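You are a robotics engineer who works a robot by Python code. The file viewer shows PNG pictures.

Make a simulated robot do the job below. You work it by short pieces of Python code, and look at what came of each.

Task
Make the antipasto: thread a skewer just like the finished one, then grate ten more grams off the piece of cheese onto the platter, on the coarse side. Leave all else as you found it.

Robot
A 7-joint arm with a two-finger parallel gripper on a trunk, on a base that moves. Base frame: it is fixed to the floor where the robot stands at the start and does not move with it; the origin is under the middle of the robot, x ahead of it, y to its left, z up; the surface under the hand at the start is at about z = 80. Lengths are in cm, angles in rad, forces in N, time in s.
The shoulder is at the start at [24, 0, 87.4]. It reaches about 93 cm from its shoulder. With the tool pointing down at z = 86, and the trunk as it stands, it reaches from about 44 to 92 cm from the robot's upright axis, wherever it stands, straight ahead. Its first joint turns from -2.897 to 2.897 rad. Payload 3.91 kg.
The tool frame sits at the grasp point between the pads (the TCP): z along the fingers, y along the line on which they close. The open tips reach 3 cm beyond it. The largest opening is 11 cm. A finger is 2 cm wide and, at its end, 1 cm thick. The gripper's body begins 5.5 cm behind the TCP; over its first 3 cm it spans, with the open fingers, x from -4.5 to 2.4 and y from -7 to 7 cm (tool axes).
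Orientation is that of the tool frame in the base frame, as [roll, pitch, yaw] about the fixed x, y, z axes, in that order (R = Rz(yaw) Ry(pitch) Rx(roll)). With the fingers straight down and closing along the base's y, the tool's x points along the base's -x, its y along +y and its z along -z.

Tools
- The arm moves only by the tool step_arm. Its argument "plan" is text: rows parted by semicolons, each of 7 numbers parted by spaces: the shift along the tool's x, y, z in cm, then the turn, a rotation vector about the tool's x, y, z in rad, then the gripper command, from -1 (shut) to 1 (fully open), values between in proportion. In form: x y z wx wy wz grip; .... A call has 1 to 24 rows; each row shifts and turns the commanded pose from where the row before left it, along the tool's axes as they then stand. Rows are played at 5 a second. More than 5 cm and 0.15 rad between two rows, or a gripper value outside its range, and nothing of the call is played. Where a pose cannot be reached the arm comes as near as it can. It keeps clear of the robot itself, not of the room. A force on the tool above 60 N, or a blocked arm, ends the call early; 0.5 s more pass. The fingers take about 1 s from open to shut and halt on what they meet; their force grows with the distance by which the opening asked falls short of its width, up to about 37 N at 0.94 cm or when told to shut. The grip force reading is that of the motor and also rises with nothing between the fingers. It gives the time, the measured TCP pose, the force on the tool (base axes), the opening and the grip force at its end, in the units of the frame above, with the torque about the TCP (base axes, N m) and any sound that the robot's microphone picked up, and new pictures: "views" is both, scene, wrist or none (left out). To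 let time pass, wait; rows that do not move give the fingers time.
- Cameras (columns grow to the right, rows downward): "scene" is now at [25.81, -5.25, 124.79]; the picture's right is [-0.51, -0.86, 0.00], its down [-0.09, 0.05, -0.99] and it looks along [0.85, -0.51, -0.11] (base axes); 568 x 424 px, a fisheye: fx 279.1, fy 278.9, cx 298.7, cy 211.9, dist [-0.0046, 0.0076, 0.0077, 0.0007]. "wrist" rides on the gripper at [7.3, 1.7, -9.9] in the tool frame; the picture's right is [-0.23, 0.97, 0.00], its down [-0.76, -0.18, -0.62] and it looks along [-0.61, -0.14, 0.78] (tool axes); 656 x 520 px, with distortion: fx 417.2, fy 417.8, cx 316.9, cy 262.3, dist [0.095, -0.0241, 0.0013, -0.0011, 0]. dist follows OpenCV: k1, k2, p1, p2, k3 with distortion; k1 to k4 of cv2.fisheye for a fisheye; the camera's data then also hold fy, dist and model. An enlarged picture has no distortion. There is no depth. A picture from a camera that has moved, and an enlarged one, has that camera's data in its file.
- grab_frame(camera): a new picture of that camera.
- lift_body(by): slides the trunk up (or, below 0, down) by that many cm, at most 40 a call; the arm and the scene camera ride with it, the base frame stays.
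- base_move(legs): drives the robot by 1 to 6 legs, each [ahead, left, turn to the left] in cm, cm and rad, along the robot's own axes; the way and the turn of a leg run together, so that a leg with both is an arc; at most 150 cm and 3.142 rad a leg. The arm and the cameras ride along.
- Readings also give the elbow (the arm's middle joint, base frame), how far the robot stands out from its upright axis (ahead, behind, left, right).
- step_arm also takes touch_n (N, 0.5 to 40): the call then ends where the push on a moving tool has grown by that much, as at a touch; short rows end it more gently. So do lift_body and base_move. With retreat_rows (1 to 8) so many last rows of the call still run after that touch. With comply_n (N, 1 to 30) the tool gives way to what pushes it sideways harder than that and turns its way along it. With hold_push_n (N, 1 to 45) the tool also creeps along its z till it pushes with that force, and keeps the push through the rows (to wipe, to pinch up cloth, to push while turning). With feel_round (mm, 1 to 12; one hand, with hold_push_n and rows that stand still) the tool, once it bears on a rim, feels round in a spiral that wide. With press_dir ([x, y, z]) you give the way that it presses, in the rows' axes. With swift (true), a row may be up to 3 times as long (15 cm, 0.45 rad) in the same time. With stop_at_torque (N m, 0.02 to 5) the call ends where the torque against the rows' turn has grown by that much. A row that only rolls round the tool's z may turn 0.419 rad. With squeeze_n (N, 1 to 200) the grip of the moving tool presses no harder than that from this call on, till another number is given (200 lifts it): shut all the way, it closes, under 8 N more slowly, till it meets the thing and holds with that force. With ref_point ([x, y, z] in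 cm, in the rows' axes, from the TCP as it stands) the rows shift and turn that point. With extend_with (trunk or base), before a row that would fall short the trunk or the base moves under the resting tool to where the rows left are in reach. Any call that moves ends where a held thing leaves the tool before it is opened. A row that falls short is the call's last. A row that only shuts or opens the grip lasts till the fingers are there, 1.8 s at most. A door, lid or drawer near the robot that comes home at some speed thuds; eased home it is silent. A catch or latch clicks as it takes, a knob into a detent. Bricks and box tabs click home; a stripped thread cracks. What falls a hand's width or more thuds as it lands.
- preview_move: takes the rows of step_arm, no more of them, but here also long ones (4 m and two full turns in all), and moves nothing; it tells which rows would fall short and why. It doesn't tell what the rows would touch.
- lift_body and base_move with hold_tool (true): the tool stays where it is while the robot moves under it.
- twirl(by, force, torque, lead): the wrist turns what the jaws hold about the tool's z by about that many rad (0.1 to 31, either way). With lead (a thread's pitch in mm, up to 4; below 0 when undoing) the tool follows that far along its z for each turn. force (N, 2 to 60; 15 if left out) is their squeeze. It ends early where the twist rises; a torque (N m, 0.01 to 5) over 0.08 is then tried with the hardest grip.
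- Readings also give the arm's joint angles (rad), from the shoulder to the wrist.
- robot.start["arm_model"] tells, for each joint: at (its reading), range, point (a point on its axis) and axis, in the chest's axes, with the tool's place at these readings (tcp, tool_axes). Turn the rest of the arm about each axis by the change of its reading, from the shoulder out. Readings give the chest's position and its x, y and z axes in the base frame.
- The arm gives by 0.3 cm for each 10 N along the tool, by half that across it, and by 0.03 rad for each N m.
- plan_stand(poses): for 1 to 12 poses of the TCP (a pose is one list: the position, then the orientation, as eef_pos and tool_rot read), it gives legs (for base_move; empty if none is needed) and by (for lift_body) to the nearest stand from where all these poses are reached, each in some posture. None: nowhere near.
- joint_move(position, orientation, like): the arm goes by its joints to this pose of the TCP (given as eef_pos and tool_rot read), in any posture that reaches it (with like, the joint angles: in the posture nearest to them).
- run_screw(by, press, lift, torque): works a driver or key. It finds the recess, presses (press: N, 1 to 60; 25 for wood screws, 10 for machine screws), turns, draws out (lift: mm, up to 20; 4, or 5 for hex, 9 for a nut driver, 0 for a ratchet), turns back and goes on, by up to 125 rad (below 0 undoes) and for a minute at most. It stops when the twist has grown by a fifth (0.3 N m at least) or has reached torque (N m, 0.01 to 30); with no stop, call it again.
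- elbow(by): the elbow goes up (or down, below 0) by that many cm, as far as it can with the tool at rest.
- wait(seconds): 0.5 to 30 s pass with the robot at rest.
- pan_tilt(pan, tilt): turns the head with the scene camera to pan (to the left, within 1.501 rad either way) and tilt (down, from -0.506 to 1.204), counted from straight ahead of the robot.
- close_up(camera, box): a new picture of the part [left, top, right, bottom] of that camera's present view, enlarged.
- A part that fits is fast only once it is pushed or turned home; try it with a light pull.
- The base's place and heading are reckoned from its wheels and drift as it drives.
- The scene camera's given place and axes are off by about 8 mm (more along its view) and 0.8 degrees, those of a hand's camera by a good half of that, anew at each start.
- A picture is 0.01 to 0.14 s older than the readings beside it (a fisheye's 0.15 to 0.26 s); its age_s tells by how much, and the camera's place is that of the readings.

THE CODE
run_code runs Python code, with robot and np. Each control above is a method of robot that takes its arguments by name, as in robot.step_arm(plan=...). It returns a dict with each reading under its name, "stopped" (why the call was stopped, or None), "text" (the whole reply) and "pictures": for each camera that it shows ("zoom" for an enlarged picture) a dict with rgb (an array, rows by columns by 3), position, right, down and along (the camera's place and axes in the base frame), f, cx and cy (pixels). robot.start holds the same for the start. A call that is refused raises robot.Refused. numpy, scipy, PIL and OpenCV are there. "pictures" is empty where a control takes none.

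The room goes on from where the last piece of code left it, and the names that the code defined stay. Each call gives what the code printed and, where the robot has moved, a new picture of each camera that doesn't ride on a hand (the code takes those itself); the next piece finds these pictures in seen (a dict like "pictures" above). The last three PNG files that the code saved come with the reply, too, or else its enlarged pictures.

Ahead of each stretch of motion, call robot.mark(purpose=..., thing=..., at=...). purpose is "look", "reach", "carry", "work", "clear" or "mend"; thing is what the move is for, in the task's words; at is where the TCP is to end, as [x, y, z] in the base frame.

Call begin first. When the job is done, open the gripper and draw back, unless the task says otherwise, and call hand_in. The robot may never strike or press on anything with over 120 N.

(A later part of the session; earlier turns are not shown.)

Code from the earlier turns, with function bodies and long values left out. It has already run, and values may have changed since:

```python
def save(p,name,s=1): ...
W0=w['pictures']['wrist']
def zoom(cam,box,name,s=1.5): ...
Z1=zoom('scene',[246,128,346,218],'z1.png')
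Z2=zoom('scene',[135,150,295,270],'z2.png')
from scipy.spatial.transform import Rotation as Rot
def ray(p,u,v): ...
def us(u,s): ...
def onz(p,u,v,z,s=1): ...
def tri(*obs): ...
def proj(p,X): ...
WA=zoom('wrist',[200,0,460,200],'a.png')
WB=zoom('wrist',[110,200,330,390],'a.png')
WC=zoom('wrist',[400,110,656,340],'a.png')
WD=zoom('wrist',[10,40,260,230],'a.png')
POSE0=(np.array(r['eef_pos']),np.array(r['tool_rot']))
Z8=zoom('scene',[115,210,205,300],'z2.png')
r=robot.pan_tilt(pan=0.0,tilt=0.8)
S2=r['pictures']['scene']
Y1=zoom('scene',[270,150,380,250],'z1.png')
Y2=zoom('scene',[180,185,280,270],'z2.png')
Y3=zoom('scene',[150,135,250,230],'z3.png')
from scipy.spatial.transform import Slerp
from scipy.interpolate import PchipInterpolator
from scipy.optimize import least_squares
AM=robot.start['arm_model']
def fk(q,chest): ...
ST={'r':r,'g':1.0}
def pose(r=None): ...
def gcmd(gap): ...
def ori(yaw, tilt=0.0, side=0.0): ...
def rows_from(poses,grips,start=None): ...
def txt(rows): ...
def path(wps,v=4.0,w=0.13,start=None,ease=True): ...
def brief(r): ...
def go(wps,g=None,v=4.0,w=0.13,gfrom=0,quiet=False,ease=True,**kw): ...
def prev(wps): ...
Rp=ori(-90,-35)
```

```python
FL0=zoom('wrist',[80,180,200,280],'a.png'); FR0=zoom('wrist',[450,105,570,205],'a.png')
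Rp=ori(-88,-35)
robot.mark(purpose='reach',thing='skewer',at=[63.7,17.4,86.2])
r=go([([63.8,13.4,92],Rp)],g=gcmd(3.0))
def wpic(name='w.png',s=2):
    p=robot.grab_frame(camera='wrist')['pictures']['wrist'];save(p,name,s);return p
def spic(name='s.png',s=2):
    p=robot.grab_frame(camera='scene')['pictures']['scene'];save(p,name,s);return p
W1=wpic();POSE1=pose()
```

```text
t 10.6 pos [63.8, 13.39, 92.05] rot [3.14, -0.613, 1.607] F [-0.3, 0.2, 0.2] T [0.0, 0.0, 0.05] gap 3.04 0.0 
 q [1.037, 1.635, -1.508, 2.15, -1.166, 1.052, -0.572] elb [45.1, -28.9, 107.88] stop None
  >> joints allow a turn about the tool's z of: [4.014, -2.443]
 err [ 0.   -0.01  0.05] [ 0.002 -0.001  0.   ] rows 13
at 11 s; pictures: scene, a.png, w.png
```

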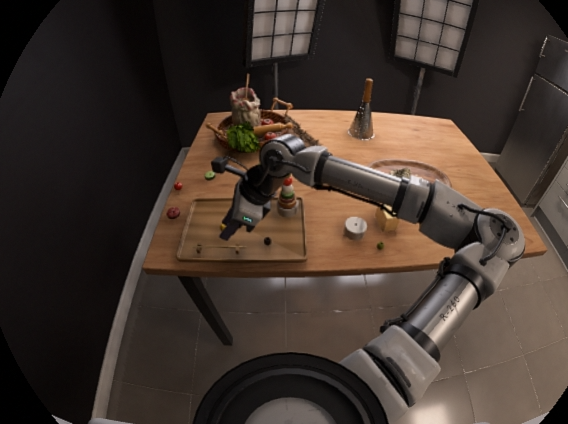

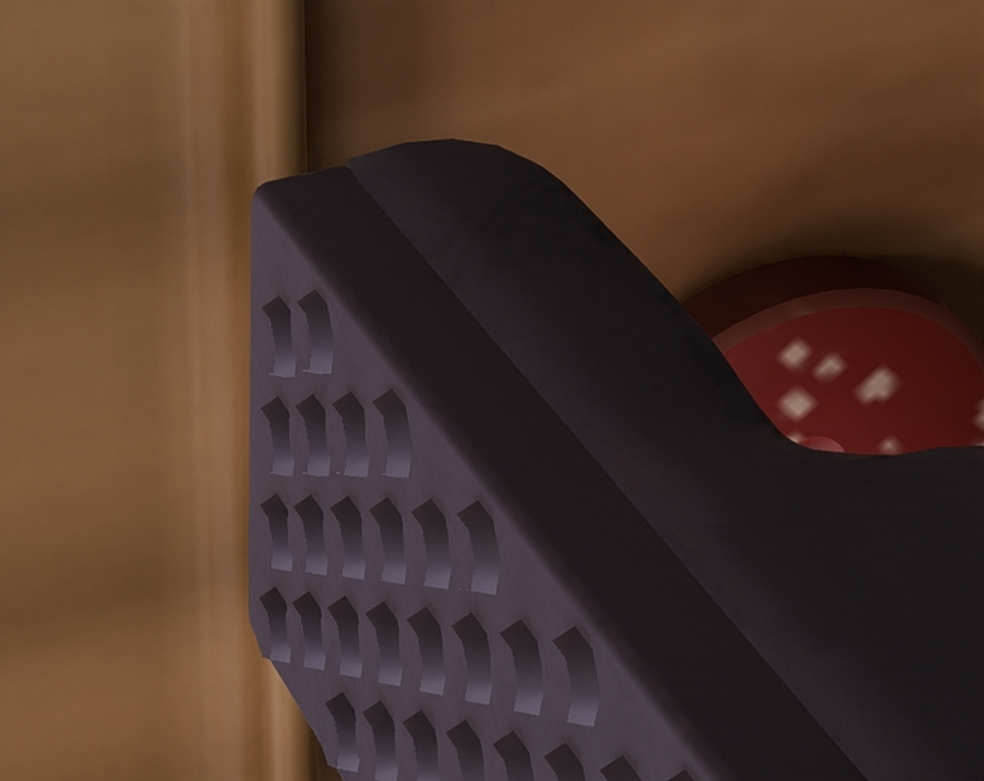

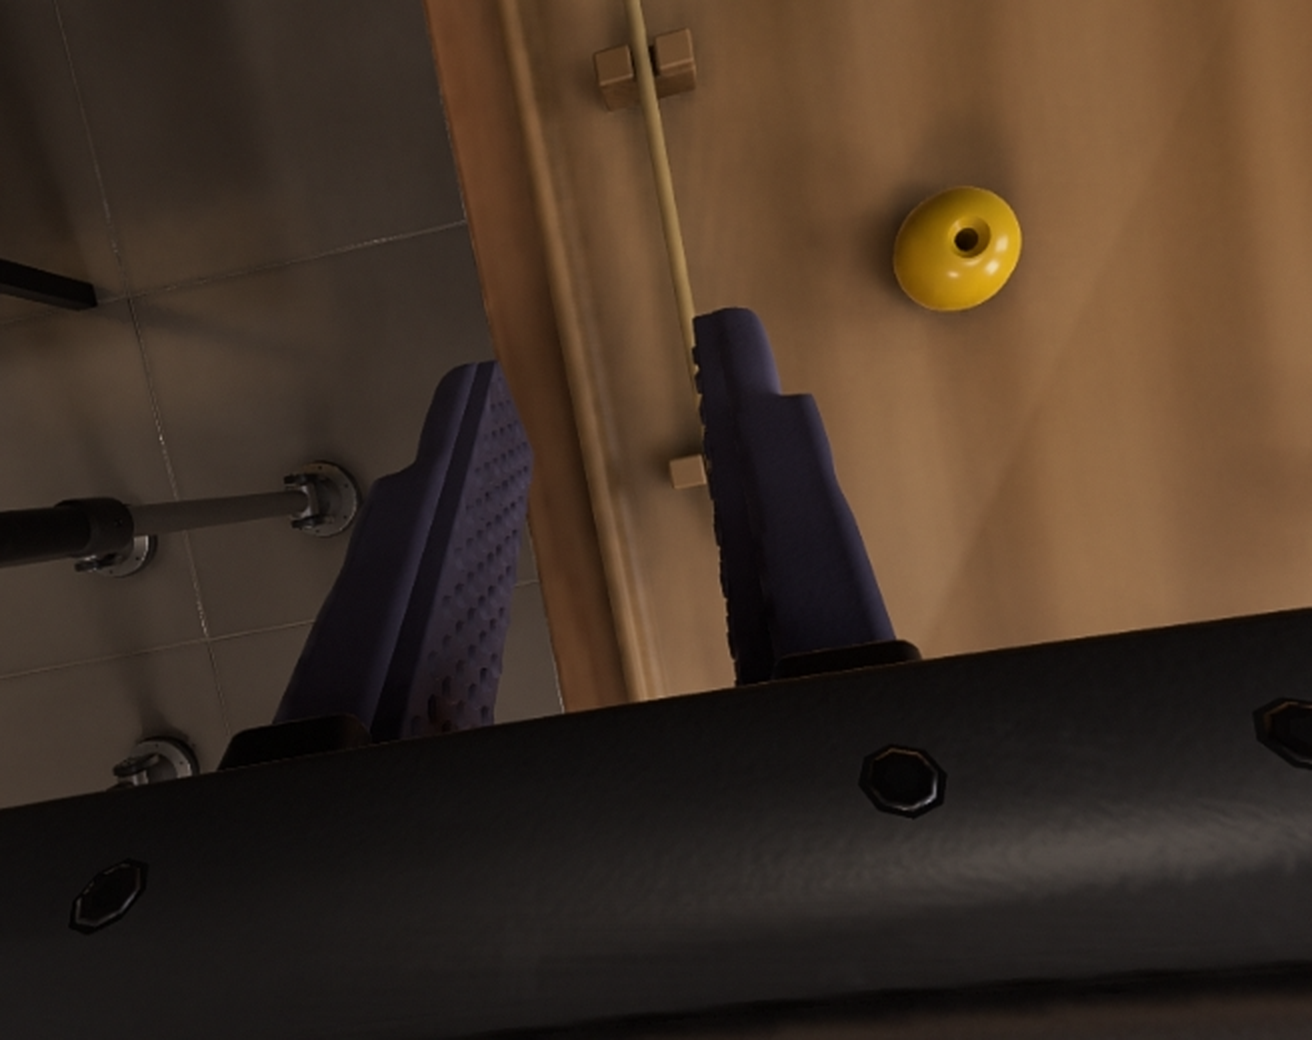

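```python
G1=zoom('scene',[325,70,400,145],'z1.png',2)
G2=zoom('scene',[340,150,460,260],'z2.png',2)
G3=zoom('scene',[180,180,280,270],'z3.png',2)
```

```text
at 11 s; pictures: z1.png, z2.png, z3.png
```

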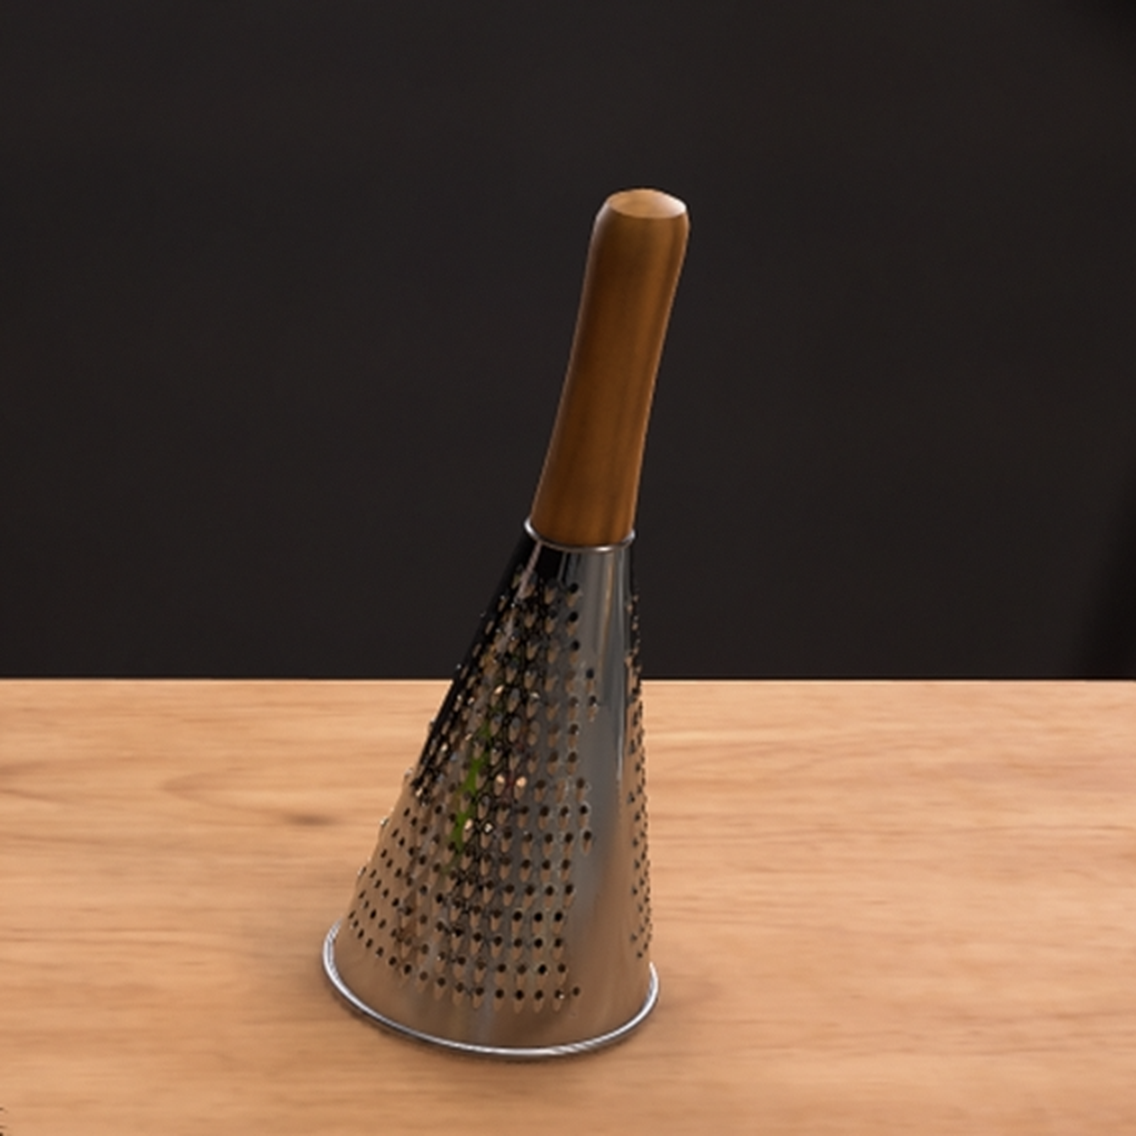

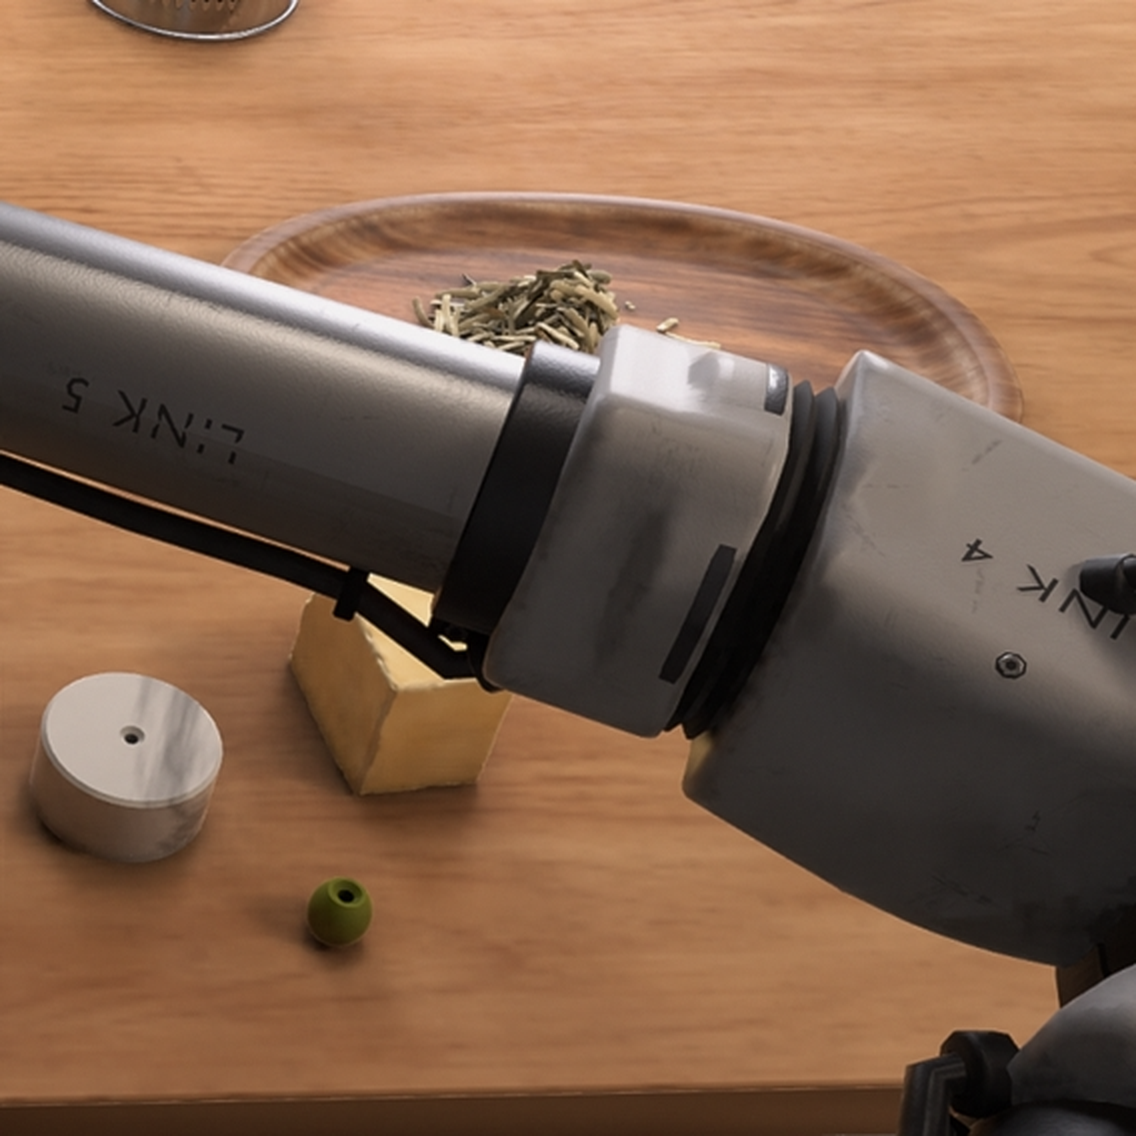

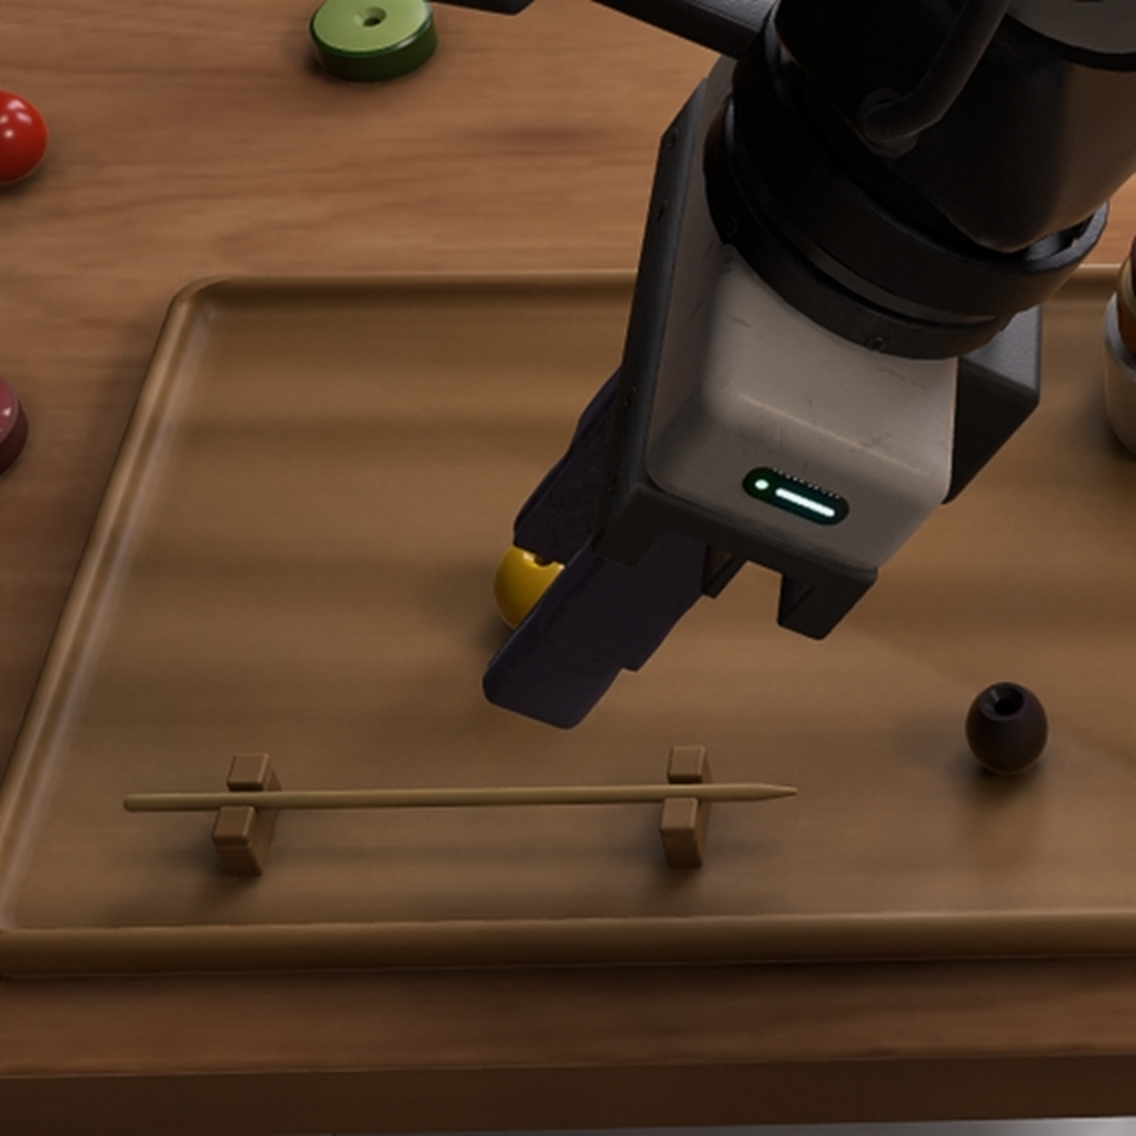

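```python
F1=zoom('wrist',[210,130,400,280],'z1.png')
W1a=zoom('wrist',[280,0,520,170],'z2.png')
save(FL0,'z3.png',1.5)
```

```text
at 11 s; pictures: z1.png, z2.png, z3.png
```

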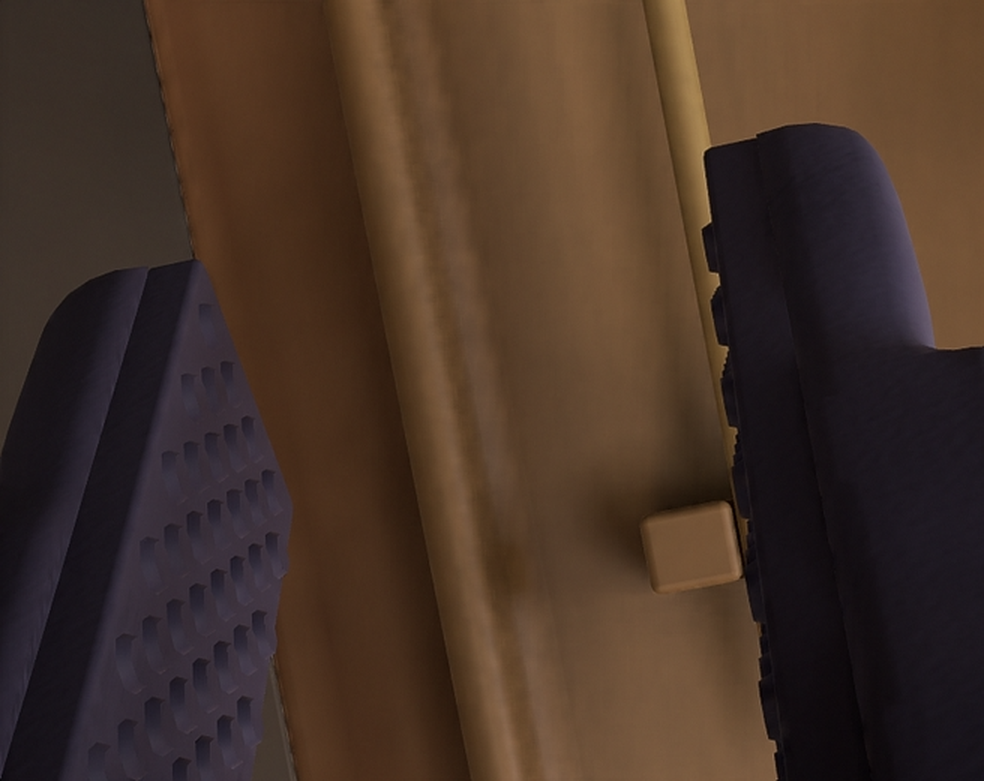

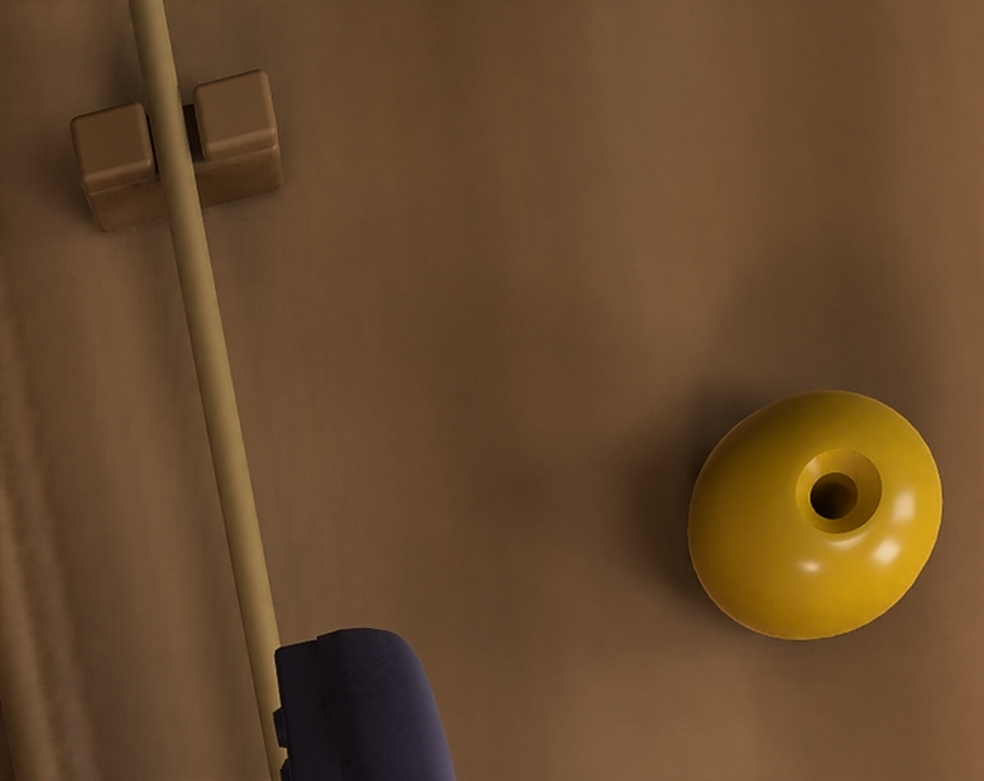

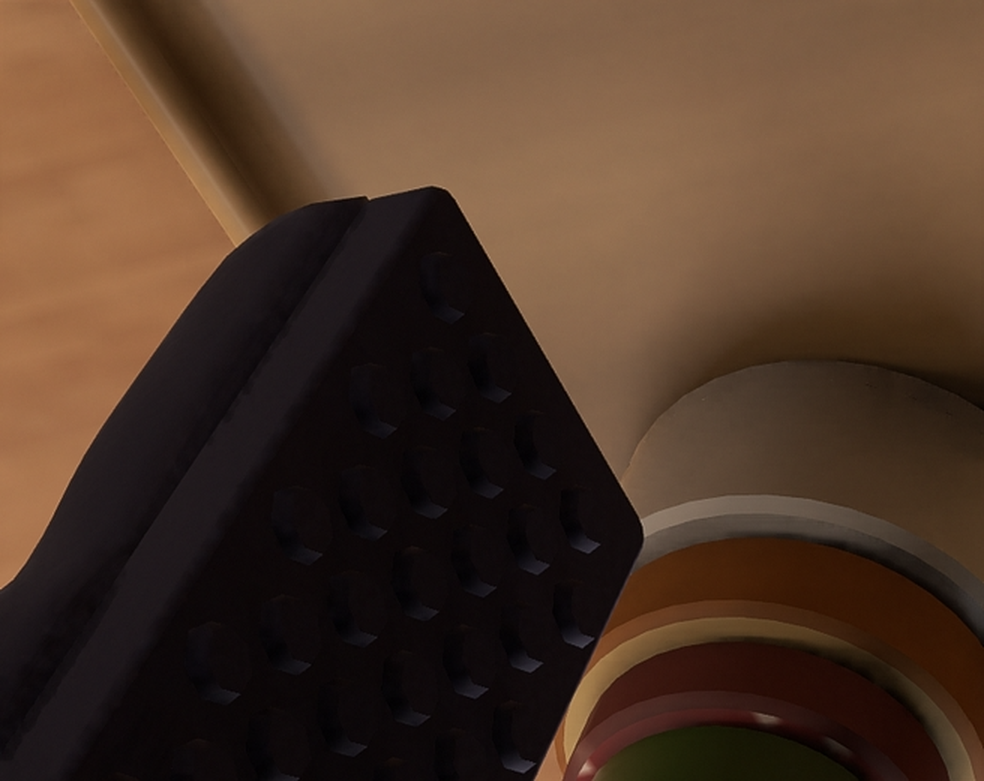

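```python
save(WA,'z1.png',1.5);save(WB,'z2.png',1.5);save(WC,'z3.png',1.5)
```

```text
at 11 s; pictures: z1.png, z2.png, z3.png
```

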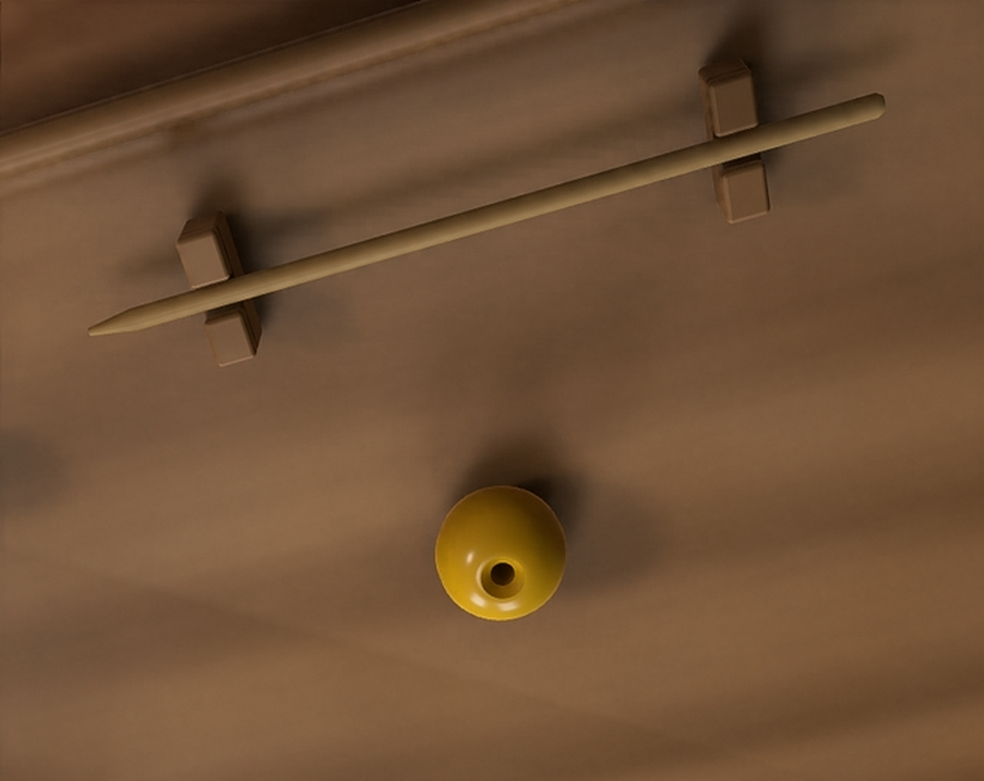

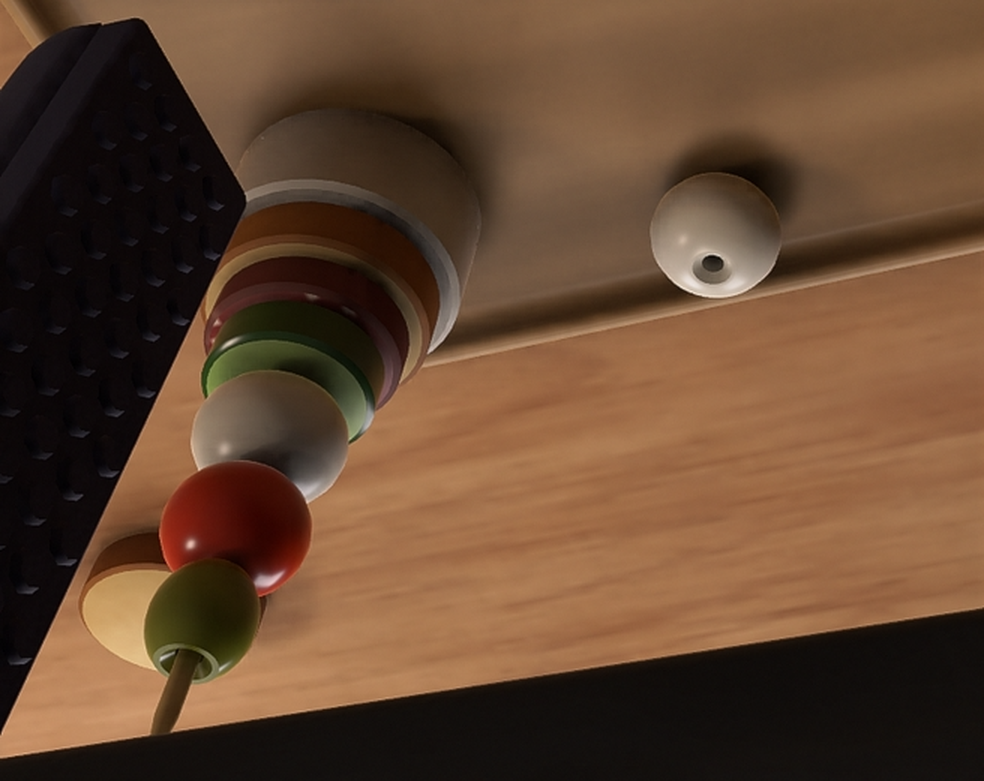

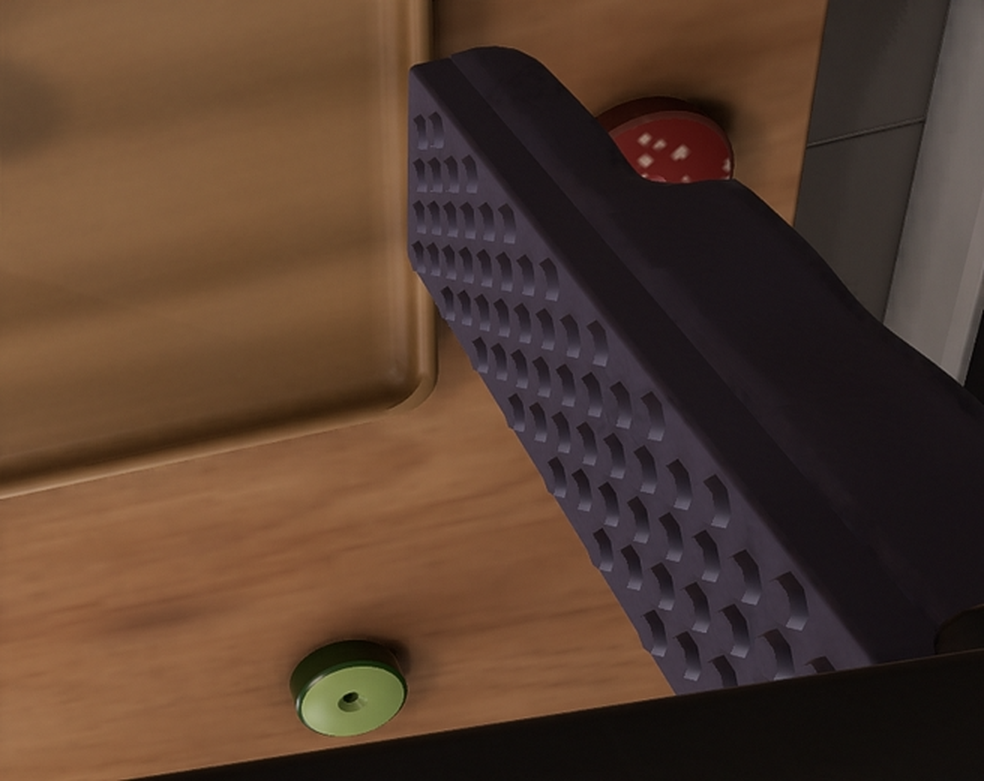

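```python
OBS={
'yel':[('w',WA,503,579,1.5),('w',W1a,838.5,491,1.5),('s',Y2,403.5,390,1.5),('s',Z2,452,455.5,1.5)],
'rAn':[('w',WA,733,105,1.5),('w',W1a,110,141,1.5),('s',G3,234,824,2),('s',Z2,268,582,1.5)],
'rAf':[('w',WA,746,192,1.5),('w',W1a,235,108,1.5),('s',G3,250,770,2),('s',Z2,280,557,1.5)],
'rBn':[('w',WA,204,259,1.5),('w',F1,690,547,1.5),('s',G3,680,813,2),('s',Z2,514,579,1.5)],
'rBf':[('w',WA,230,340,1.5),('s',G3,687,762,2),('s',Z2,521,554,1.5)],
'tip':[('w',WA,89,332,1.5),('s',G3,796,791,2),('s',Z2,581,570,1.5)],
'end':[('w',WA,884,104,1.5),('s',G3,125,803,2),('s',Z2,209,575,1.5)],
'mozz':[('w',WB,712.5,268,1.5),('s',Y2,670,186,1.5),('s',Z1,57,587,1.5)],
'cuc':[('w',WC,351,701,1.5),('s',Y3,541,387,1.5),('s',Z2,391,241,1.5)],
'black':[('w',WD,637,381,1.5),('s',G3,1003,699,2),('s',Z2,696,524,1.5)],
'mtom':[('w',WB,236,529,1.5),('s',Y1,129,287,1.5),('s',Z1,345,375,1.5)],
'moli':[('w',WB,185,661,1.5),('s',Y1,128,209,1.5),('s',Z1,344,261,1.5)],
'mtip':[('s',Y1,127,157,1.5),('s',Z1,343,183,1.5)],
'bread':[('s',Y1,417,280,1.5),('s',Z1,704,467,1.5)],
'salami':[('s',Y3,240,663,1.5),('s',Z2,140,406,1.5)],
'olive':[('s',G2,345,891,2),('s',Z8,472,525,1.5)],
}
def Cm(p): 
    U,_,Vt=np.linalg.svd(np.array([p['right'],p['down'],p['along']]).T);return U@Vt
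def cor(p,c):
    q=dict(p);C=Cm(p);q['position']=np.array(p['position'])+C@c[:3];C=C@Rot.from_rotvec(c[3:]).as_matrix()
    q['right'],q['down'],q['along']=C.T;return q
# nominal wrist camera in the tool frame
CT=POSE1[1].T@Cm(W1);PT=POSE1[1].T@(W1['position']-POSE1[0]);print(PT,CT.T)
R0=Rot.from_euler('xyz',POSE0[1]).as_matrix();print(R0.T@(W0['position']-POSE0[0]),(R0.T@Cm(W0)).T)
def intool(p):
    q=dict(p);q['position']=PT;q['right'],q['down'],q['along']=CT.T;return q
FING=[(FL0,443,186,1,-1,10.98),(FR0,254,188,1,1,10.98),(F1,201,260,1,-1,3.04),(F1,705,149,1,1,3.04),(FL0,645,533,-1,-1,10.98),(FR0,249,625,-1,1,10.98),(F1,293,510,-1,-1,3.04)]
SF=[(Y3,254,508,1.5,1,1,10.98,(np.array([64.3,17.63,104.69]),Rot.from_euler('xyz',[-3.141,0.001,3.14]).as_matrix())),(Y3,277,459,1.5,-1,1,10.98,(np.array([64.3,17.63,104.69]),Rot.from_euler('xyz',[-3.141,0.001,3.14]).as_matrix())),(Y3,690,513,1.5,1,-1,10.98,(np.array([64.3,17.63,104.69]),Rot.from_euler('xyz',[-3.141,0.001,3.14]).as_matrix()))]
def miss(p,u,v,s,X):
    o,d=ray(p,us(u,s),us(v,s));e=X-o;return e-d*(e@d)
def bundle(show=True):
    global CW,CS,PTS
    names=list(OBS)
    x0=np.r_[np.zeros(12),1,0.05,3,np.concatenate([tri(*[o[1:] for o in OBS[n]])[0] for n in names])]
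    def res(x):
        c={'w':x[:6],'s':x[6:12]};xw,e,zt=x[12:15];out=[x[:3]/0.35,x[3:6]/0.006,x[6:9]/0.7,x[9:12]/0.01,[(xw-1)/0.1,(e-0.05)/0.05,(zt-3)/0.05]]
        for i,n in enumerate(names):
            for k,p,u,v,s in OBS[n]: out.append(miss(cor(p,c[k]),u,v,s,x[15+3*i:18+3*i])/(0.05 if k=='w' else 0.12))
        for p,u,v,sx,sy,gap in FING: out.append(miss(cor(intool(p),c['w']),u,v,1.5,np.array([sx*xw,sy*(gap/2+e),zt]))/0.025)
        for p,u,v,s,sx,sy,gap,(P,Rm) in SF: out.append(miss(cor(p,c['s']),u,v,s,P+Rm@np.array([sx*xw,sy*(gap/2+e),zt]))/0.1)
        return np.concatenate(out)
    so=least_squares(res,x0);x=so.x;sd=np.sqrt(np.diag(np.linalg.inv(so.jac.T@so.jac)))
    CW,CS=x[:6],x[6:12];PTS={n:x[15+3*i:18+3*i] for i,n in enumerate(names)}
    print('cost',so.cost,'CW',CW,sd[:6],'\nCS',CS,sd[6:12],x[12:15])
    if show:
        for i,n in enumerate(names): print(n,PTS[n],sd[15+3*i:18+3*i],[round(float(np.linalg.norm(miss(cor(p,CW if k=='w' else CS),u,v,s,PTS[n]))),2) for k,p,u,v,s in OBS[n]])
        print([round(float(np.linalg.norm(miss(cor(intool(p),CW),u,v,1.5,np.array([sx*x[12],sy*(gap/2+x[13]),x[14]])))),3) for p,u,v,sx,sy,gap in FING])
bundle()
```

```text
[ 7.377  1.811 -9.797] [[-0.228  0.974  0.001]
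 [-0.762 -0.178 -0.622]
 [-0.606 -0.143  0.783]]
[ 7.333  1.572 -9.858] [[-0.225  0.974 -0.002]
 [-0.762 -0.178 -0.622]
 [-0.607 -0.139  0.783]]
cost 9.90390413416574 CW [0.258 0.252 0.743 0.001 0.007 0.001] [0.043 0.043 0.066 0.002 0.003 0.002] 
CS [ 0.535  0.264 -0.49  -0.006  0.009 -0.008] [0.211 0.194 0.164 0.003 0.003 0.003] [0.96  0.083 2.965]
yel [71.545 17.851 83.003] [0.087 0.054 0.182] [0.02, 0.02, 0.04, 0.05]
rAn [64.051 23.598 82.263] [0.043 0.071 0.145] [0.01, 0.02, 0.06, 0.03]
rAf [65.555 23.671 82.228] [0.048 0.074 0.15 ] [0.02, 0.03, 0.09, 0.04]
rBn [64.393 13.6   82.187] [0.044 0.043 0.153] [0.01, 0.01, 0.08, 0.02]
rBf [65.932 13.626 82.13 ] [0.084 0.058 0.19 ] [0.0, 0.02, 0.01]
tip [65.206 10.985 81.977] [0.081 0.061 0.188] [0.01, 0.03, 0.04]
end [64.694 26.267 82.045] [0.084 0.09  0.209] [0.0, 0.04, 0.04]
mozz [81.28  10.246 82.939] [0.183 0.076 0.217] [0.0, 0.04, 0.03]
cuc [94.593 27.725 81.101] [0.452 0.17  0.378] [0.01, 0.04, 0.04]
black [67.424  6.366 82.597] [0.092 0.074 0.188] [0.0, 0.03, 0.01]
mtom [79.356  1.714 90.936] [0.159 0.108 0.17 ] [0.02, 0.09, 0.05]
moli [79.367  1.697 94.142] [0.161 0.113 0.156] [0.01, 0.05, 0.04]
mtip [79.313  1.696 96.214] [0.672 0.128 0.395] [0.04, 0.04]
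bread [91.922 -9.63  80.882] [0.883 0.186 0.613] [0.04, 0.04]
salami [77.809 35.38  80.977] [0.706 0.5   0.621] [0.04, 0.04]
olive [ 65.725 -21.672  82.858] [0.82  0.33  0.804] [0.01, 0.01]
[0.005, 0.01, 0.005, 0.008, 0.018, 0.005, 0.013]
at 11 s; pictures: none, as the robot has not moved
```

```python
TA=np.array(AM['tool_axes']).T
CT=TA.T@Cm(W0);PT=TA.T@(W0['position']-np.array([64.25,17.71,104.78]))
U,_,Vt=np.linalg.svd(CT);CT=U@Vt
LOG=[]
def campose(p):
    Rm=Cm(p)@CT.T;return np.array(p['position'])-Rm@PT,Rm
def pose(r=None):
    r=r or ST['r']
    if '_pose' not in r:
        p=robot.grab_frame(camera='wrist')['pictures']['wrist'];r['_pose']=campose(p)
        LOG.append((r['_pose'][0],np.array(r['eef_pos']),fk(r['joint angles'],np.array(r['chest position']))[0]))
    return r['_pose']
print(pose()[0],LOG[-1])
d=PTS['end']-PTS['tip'];d[2]=0;d/=np.linalg.norm(d);yaw=np.degrees(np.arctan2(-d[1],-d[0]));print(yaw)
Rp=ori(yaw,-35);GP=PTS['end']-7.3*d;GP[2]=82.0
r=go([(GP-Rp[:,2]*4.4,Rp)],g=gcmd(3.0),v=3)
print(LOG[-1])
W2=wpic();W2a=zoom('wrist',[220,0,656,345],'z1.png');Y4=zoom('scene',[185,210,255,270],'z2.png')
```

```text
[63.883 13.486 92.016] (array([63.883, 13.486, 92.016]), array([63.8 , 13.39, 92.05]), array([63.783, 13.456, 92.035]))
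-88.08148225132217
t 11.8 pos [65.11, 16.56, 85.63] rot [-3.138, -0.604, 1.608] F [0.0, 1.2, 0.8] T [0.0, 0.0, 0.0] gap 3.04 0.1 
 q [0.929, 1.581, -1.653, 2.1, -1.304, 0.956, -0.541] elb [48.69, -26.62, 105.37] stop None
  >> joints allow a turn about the tool's z of: [4.014, -2.443]
 err [0.076 0.13  0.107] [-0.004  0.002  0.005] rows 3
(array([65.099, 16.579, 85.711]), array([65.11, 16.56, 85.63]), array([64.993, 16.598, 85.683]))
at 12 s; pictures: scene, w.png, z1.png, z2.png
```

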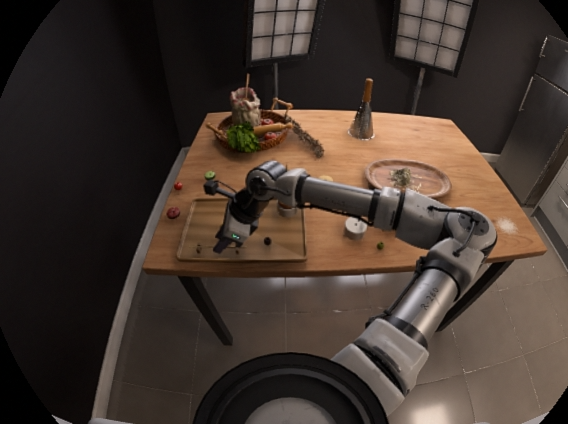

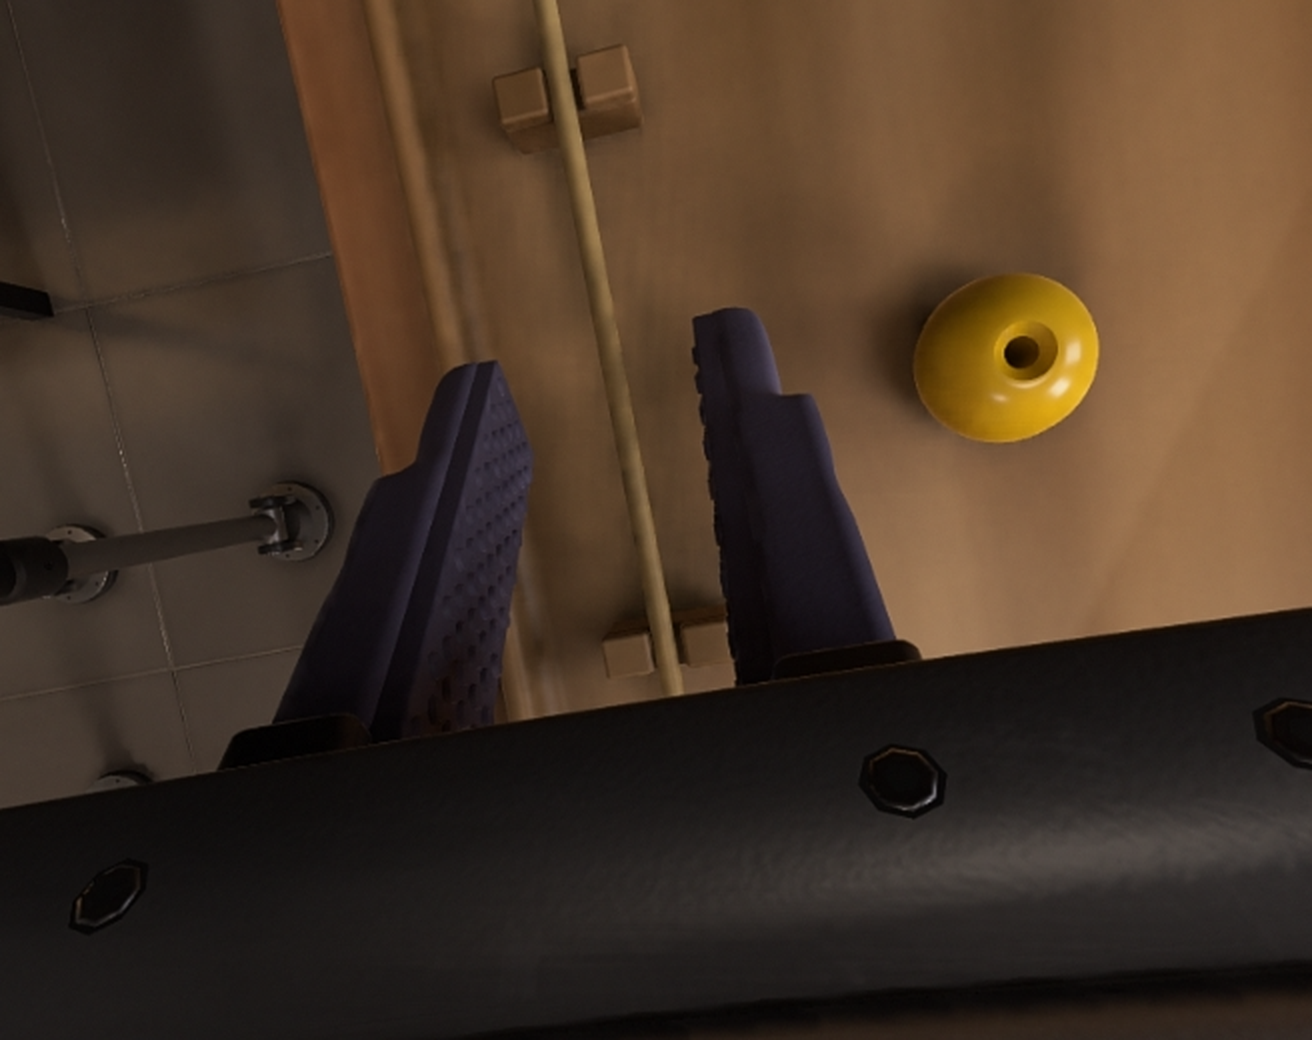

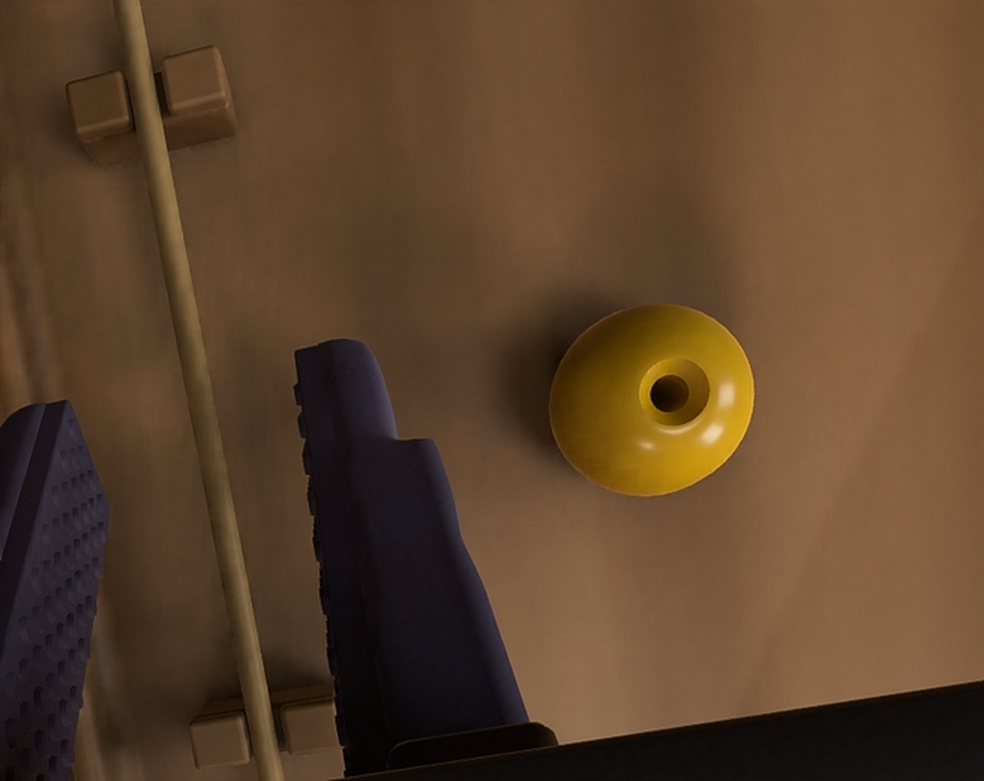

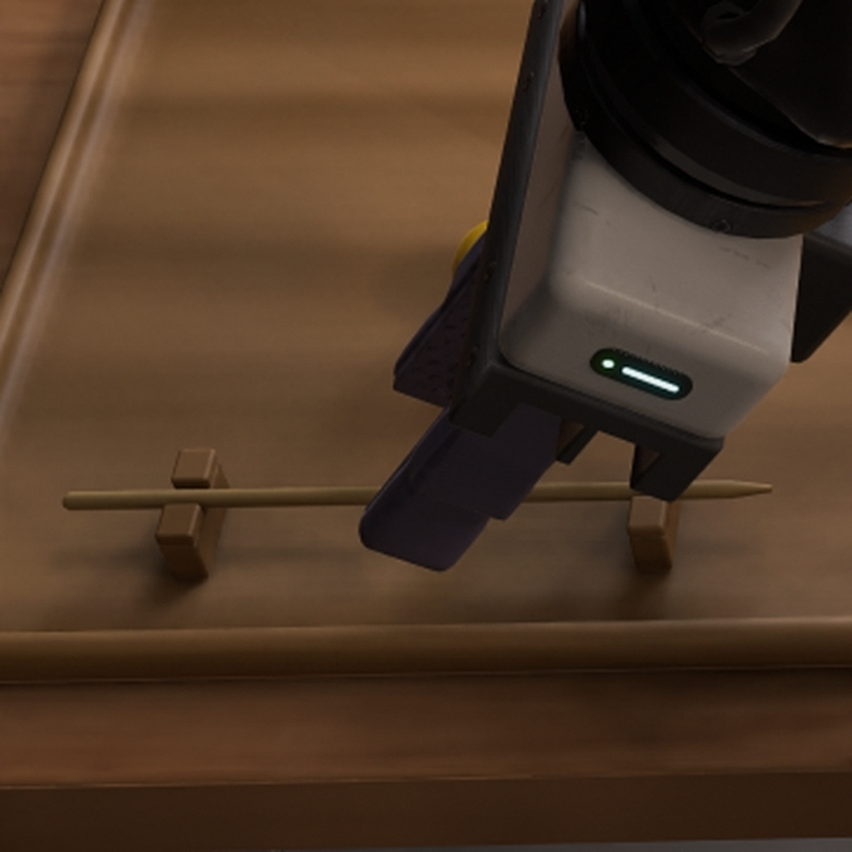

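```python
OBS['yel'].append(('w',W2a,674.5,392,1.5));OBS['rAn'].append(('w',W2a,98,103,1.5));OBS['rAf'].append(('w',W2a,194,78,1.5));OBS['rBn'].append(('w',W2a,220,741,1.5))
bundle()
def cw(p): return cor(p,CW)
def cs(p): return cor(p,CS)
print(onz(cw(W2a),131,0,82,1.5),onz(cw(W2a),198,390,82,1.5),onz(cw(W2a),268,770,82,1.5))
print('floor',tri((cw(W2a),99,166,1.5),(cw(W1a),103,232,1.5),(cs(Y4),206,580,1.5)))
print('holder',onz(cs(Y1),652,613,83,1.5))
```

```text
cost 12.977800701182439 CW [ 0.335  0.026  0.772 -0.006  0.006  0.002] [0.035 0.04  0.063 0.002 0.002 0.002] 
CS [ 0.512  0.407 -0.492 -0.004  0.01  -0.007] [0.205 0.187 0.159 0.003 0.003 0.003] [0.963 0.079 2.983]
yel [71.598 17.868 82.994] [0.071 0.042 0.163] [0.02, 0.05, 0.03, 0.07, 0.05]
rAn [64.125 23.622 82.177] [0.032 0.057 0.113] [0.01, 0.04, 0.05, 0.01, 0.03]
rAf [65.628 23.693 82.146] [0.034 0.059 0.12 ] [0.02, 0.04, 0.08, 0.03, 0.03]
rBn [64.464 13.628 82.126] [0.033 0.039 0.117] [0.02, 0.05, 0.09, 0.03, 0.05]
rBf [66.009 13.656 82.041] [0.082 0.055 0.181] [0.01, 0.03, 0.02]
tip [65.284 11.013 81.879] [0.079 0.06  0.178] [0.0, 0.03, 0.03]
end [64.763 26.286 81.994] [0.083 0.08  0.202] [0.0, 0.04, 0.06]
mozz [81.403 10.245 82.88 ] [0.176 0.074 0.207] [0.01, 0.05, 0.03]
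cuc [94.826 27.763 81.042] [0.443 0.155 0.371] [0.0, 0.02, 0.02]
black [67.502  6.383 82.499] [0.088 0.073 0.177] [0.01, 0.04, 0.01]
mtom [79.427  1.699 90.89 ] [0.154 0.108 0.162] [0.02, 0.09, 0.05]
moli [79.426  1.681 94.099] [0.157 0.112 0.15 ] [0.01, 0.05, 0.04]
mtip [79.376  1.679 96.174] [0.672 0.127 0.394] [0.04, 0.04]
bread [92.044 -9.675 80.825] [0.884 0.186 0.611] [0.03, 0.03]
salami [77.92  35.415 80.939] [0.708 0.497 0.619] [0.03, 0.03]
olive [ 65.661 -21.655  82.907] [0.812 0.327 0.796] [0.02, 0.02]
[0.004, 0.006, 0.005, 0.01, 0.016, 0.007, 0.013]
[64.858 25.05  82.   ] [64.969 19.098 82.   ] [65.158 12.997 82.   ]
floor (array([63.702, 23.282, 80.62 ]), [0.02, 0.02, 0.0])
holder [ 71.8   -16.022  83.   ]
at 12 s; pictures: none, as the robot has not moved
```

```python
def grip(gap,**kw):
    g=gcmd(gap);r=robot.step_arm(plan='0 0 0 0 0 0 %.4f'%g,views='none',**kw);ST['r']=r;ST['g']=g;brief(r);return r
GP=np.array([64.98,18.98,81.93]);Rp=ori(-88.4,-35)
r=go([(GP-Rp[:,2]*2.4,Rp)],g=gcmd(2.0),v=1.2,touch_n=5)
r=grip(0)
POSEG=pose();print(POSEG[0])
W3=wpic();Y5=zoom('scene',[185,210,255,270],'z2.png')
```

```text
t 13.0 pos [64.91, 17.37, 83.99] rot [-3.14, -0.615, 1.588] F [-0.1, 0.1, 0.9] T [0.02, 0.02, 0.04] gap 2.01 0.0 
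 q [0.915, 1.562, -1.695, 2.107, -1.356, 0.913, -0.504] elb [48.68, -26.25, 104.58] stop None
  >> joints allow a turn about the tool's z of: [4.189, -2.443]
 err [-0.092 -0.119  0.146] [ 0.003  0.004 -0.007] rows 2
t 13.8 pos [64.94, 17.35, 84.01] rot [-3.14, -0.615, 1.595] F [1.4, -0.2, 0.4] T [0.03, -0.04, 0.07] gap 0.26 37.3 
 q [0.913, 1.562, -1.693, 2.103, -1.353, 0.915, -0.513] elb [48.68, -26.25, 104.58] stop None
  >> mean force: [0.49, 0.16, 0.12]
  >> joints allow a turn about the tool's z of: [4.189, -2.443]
[65.111 17.392 83.907]
at 14 s; pictures: scene, w.png, z2.png
```

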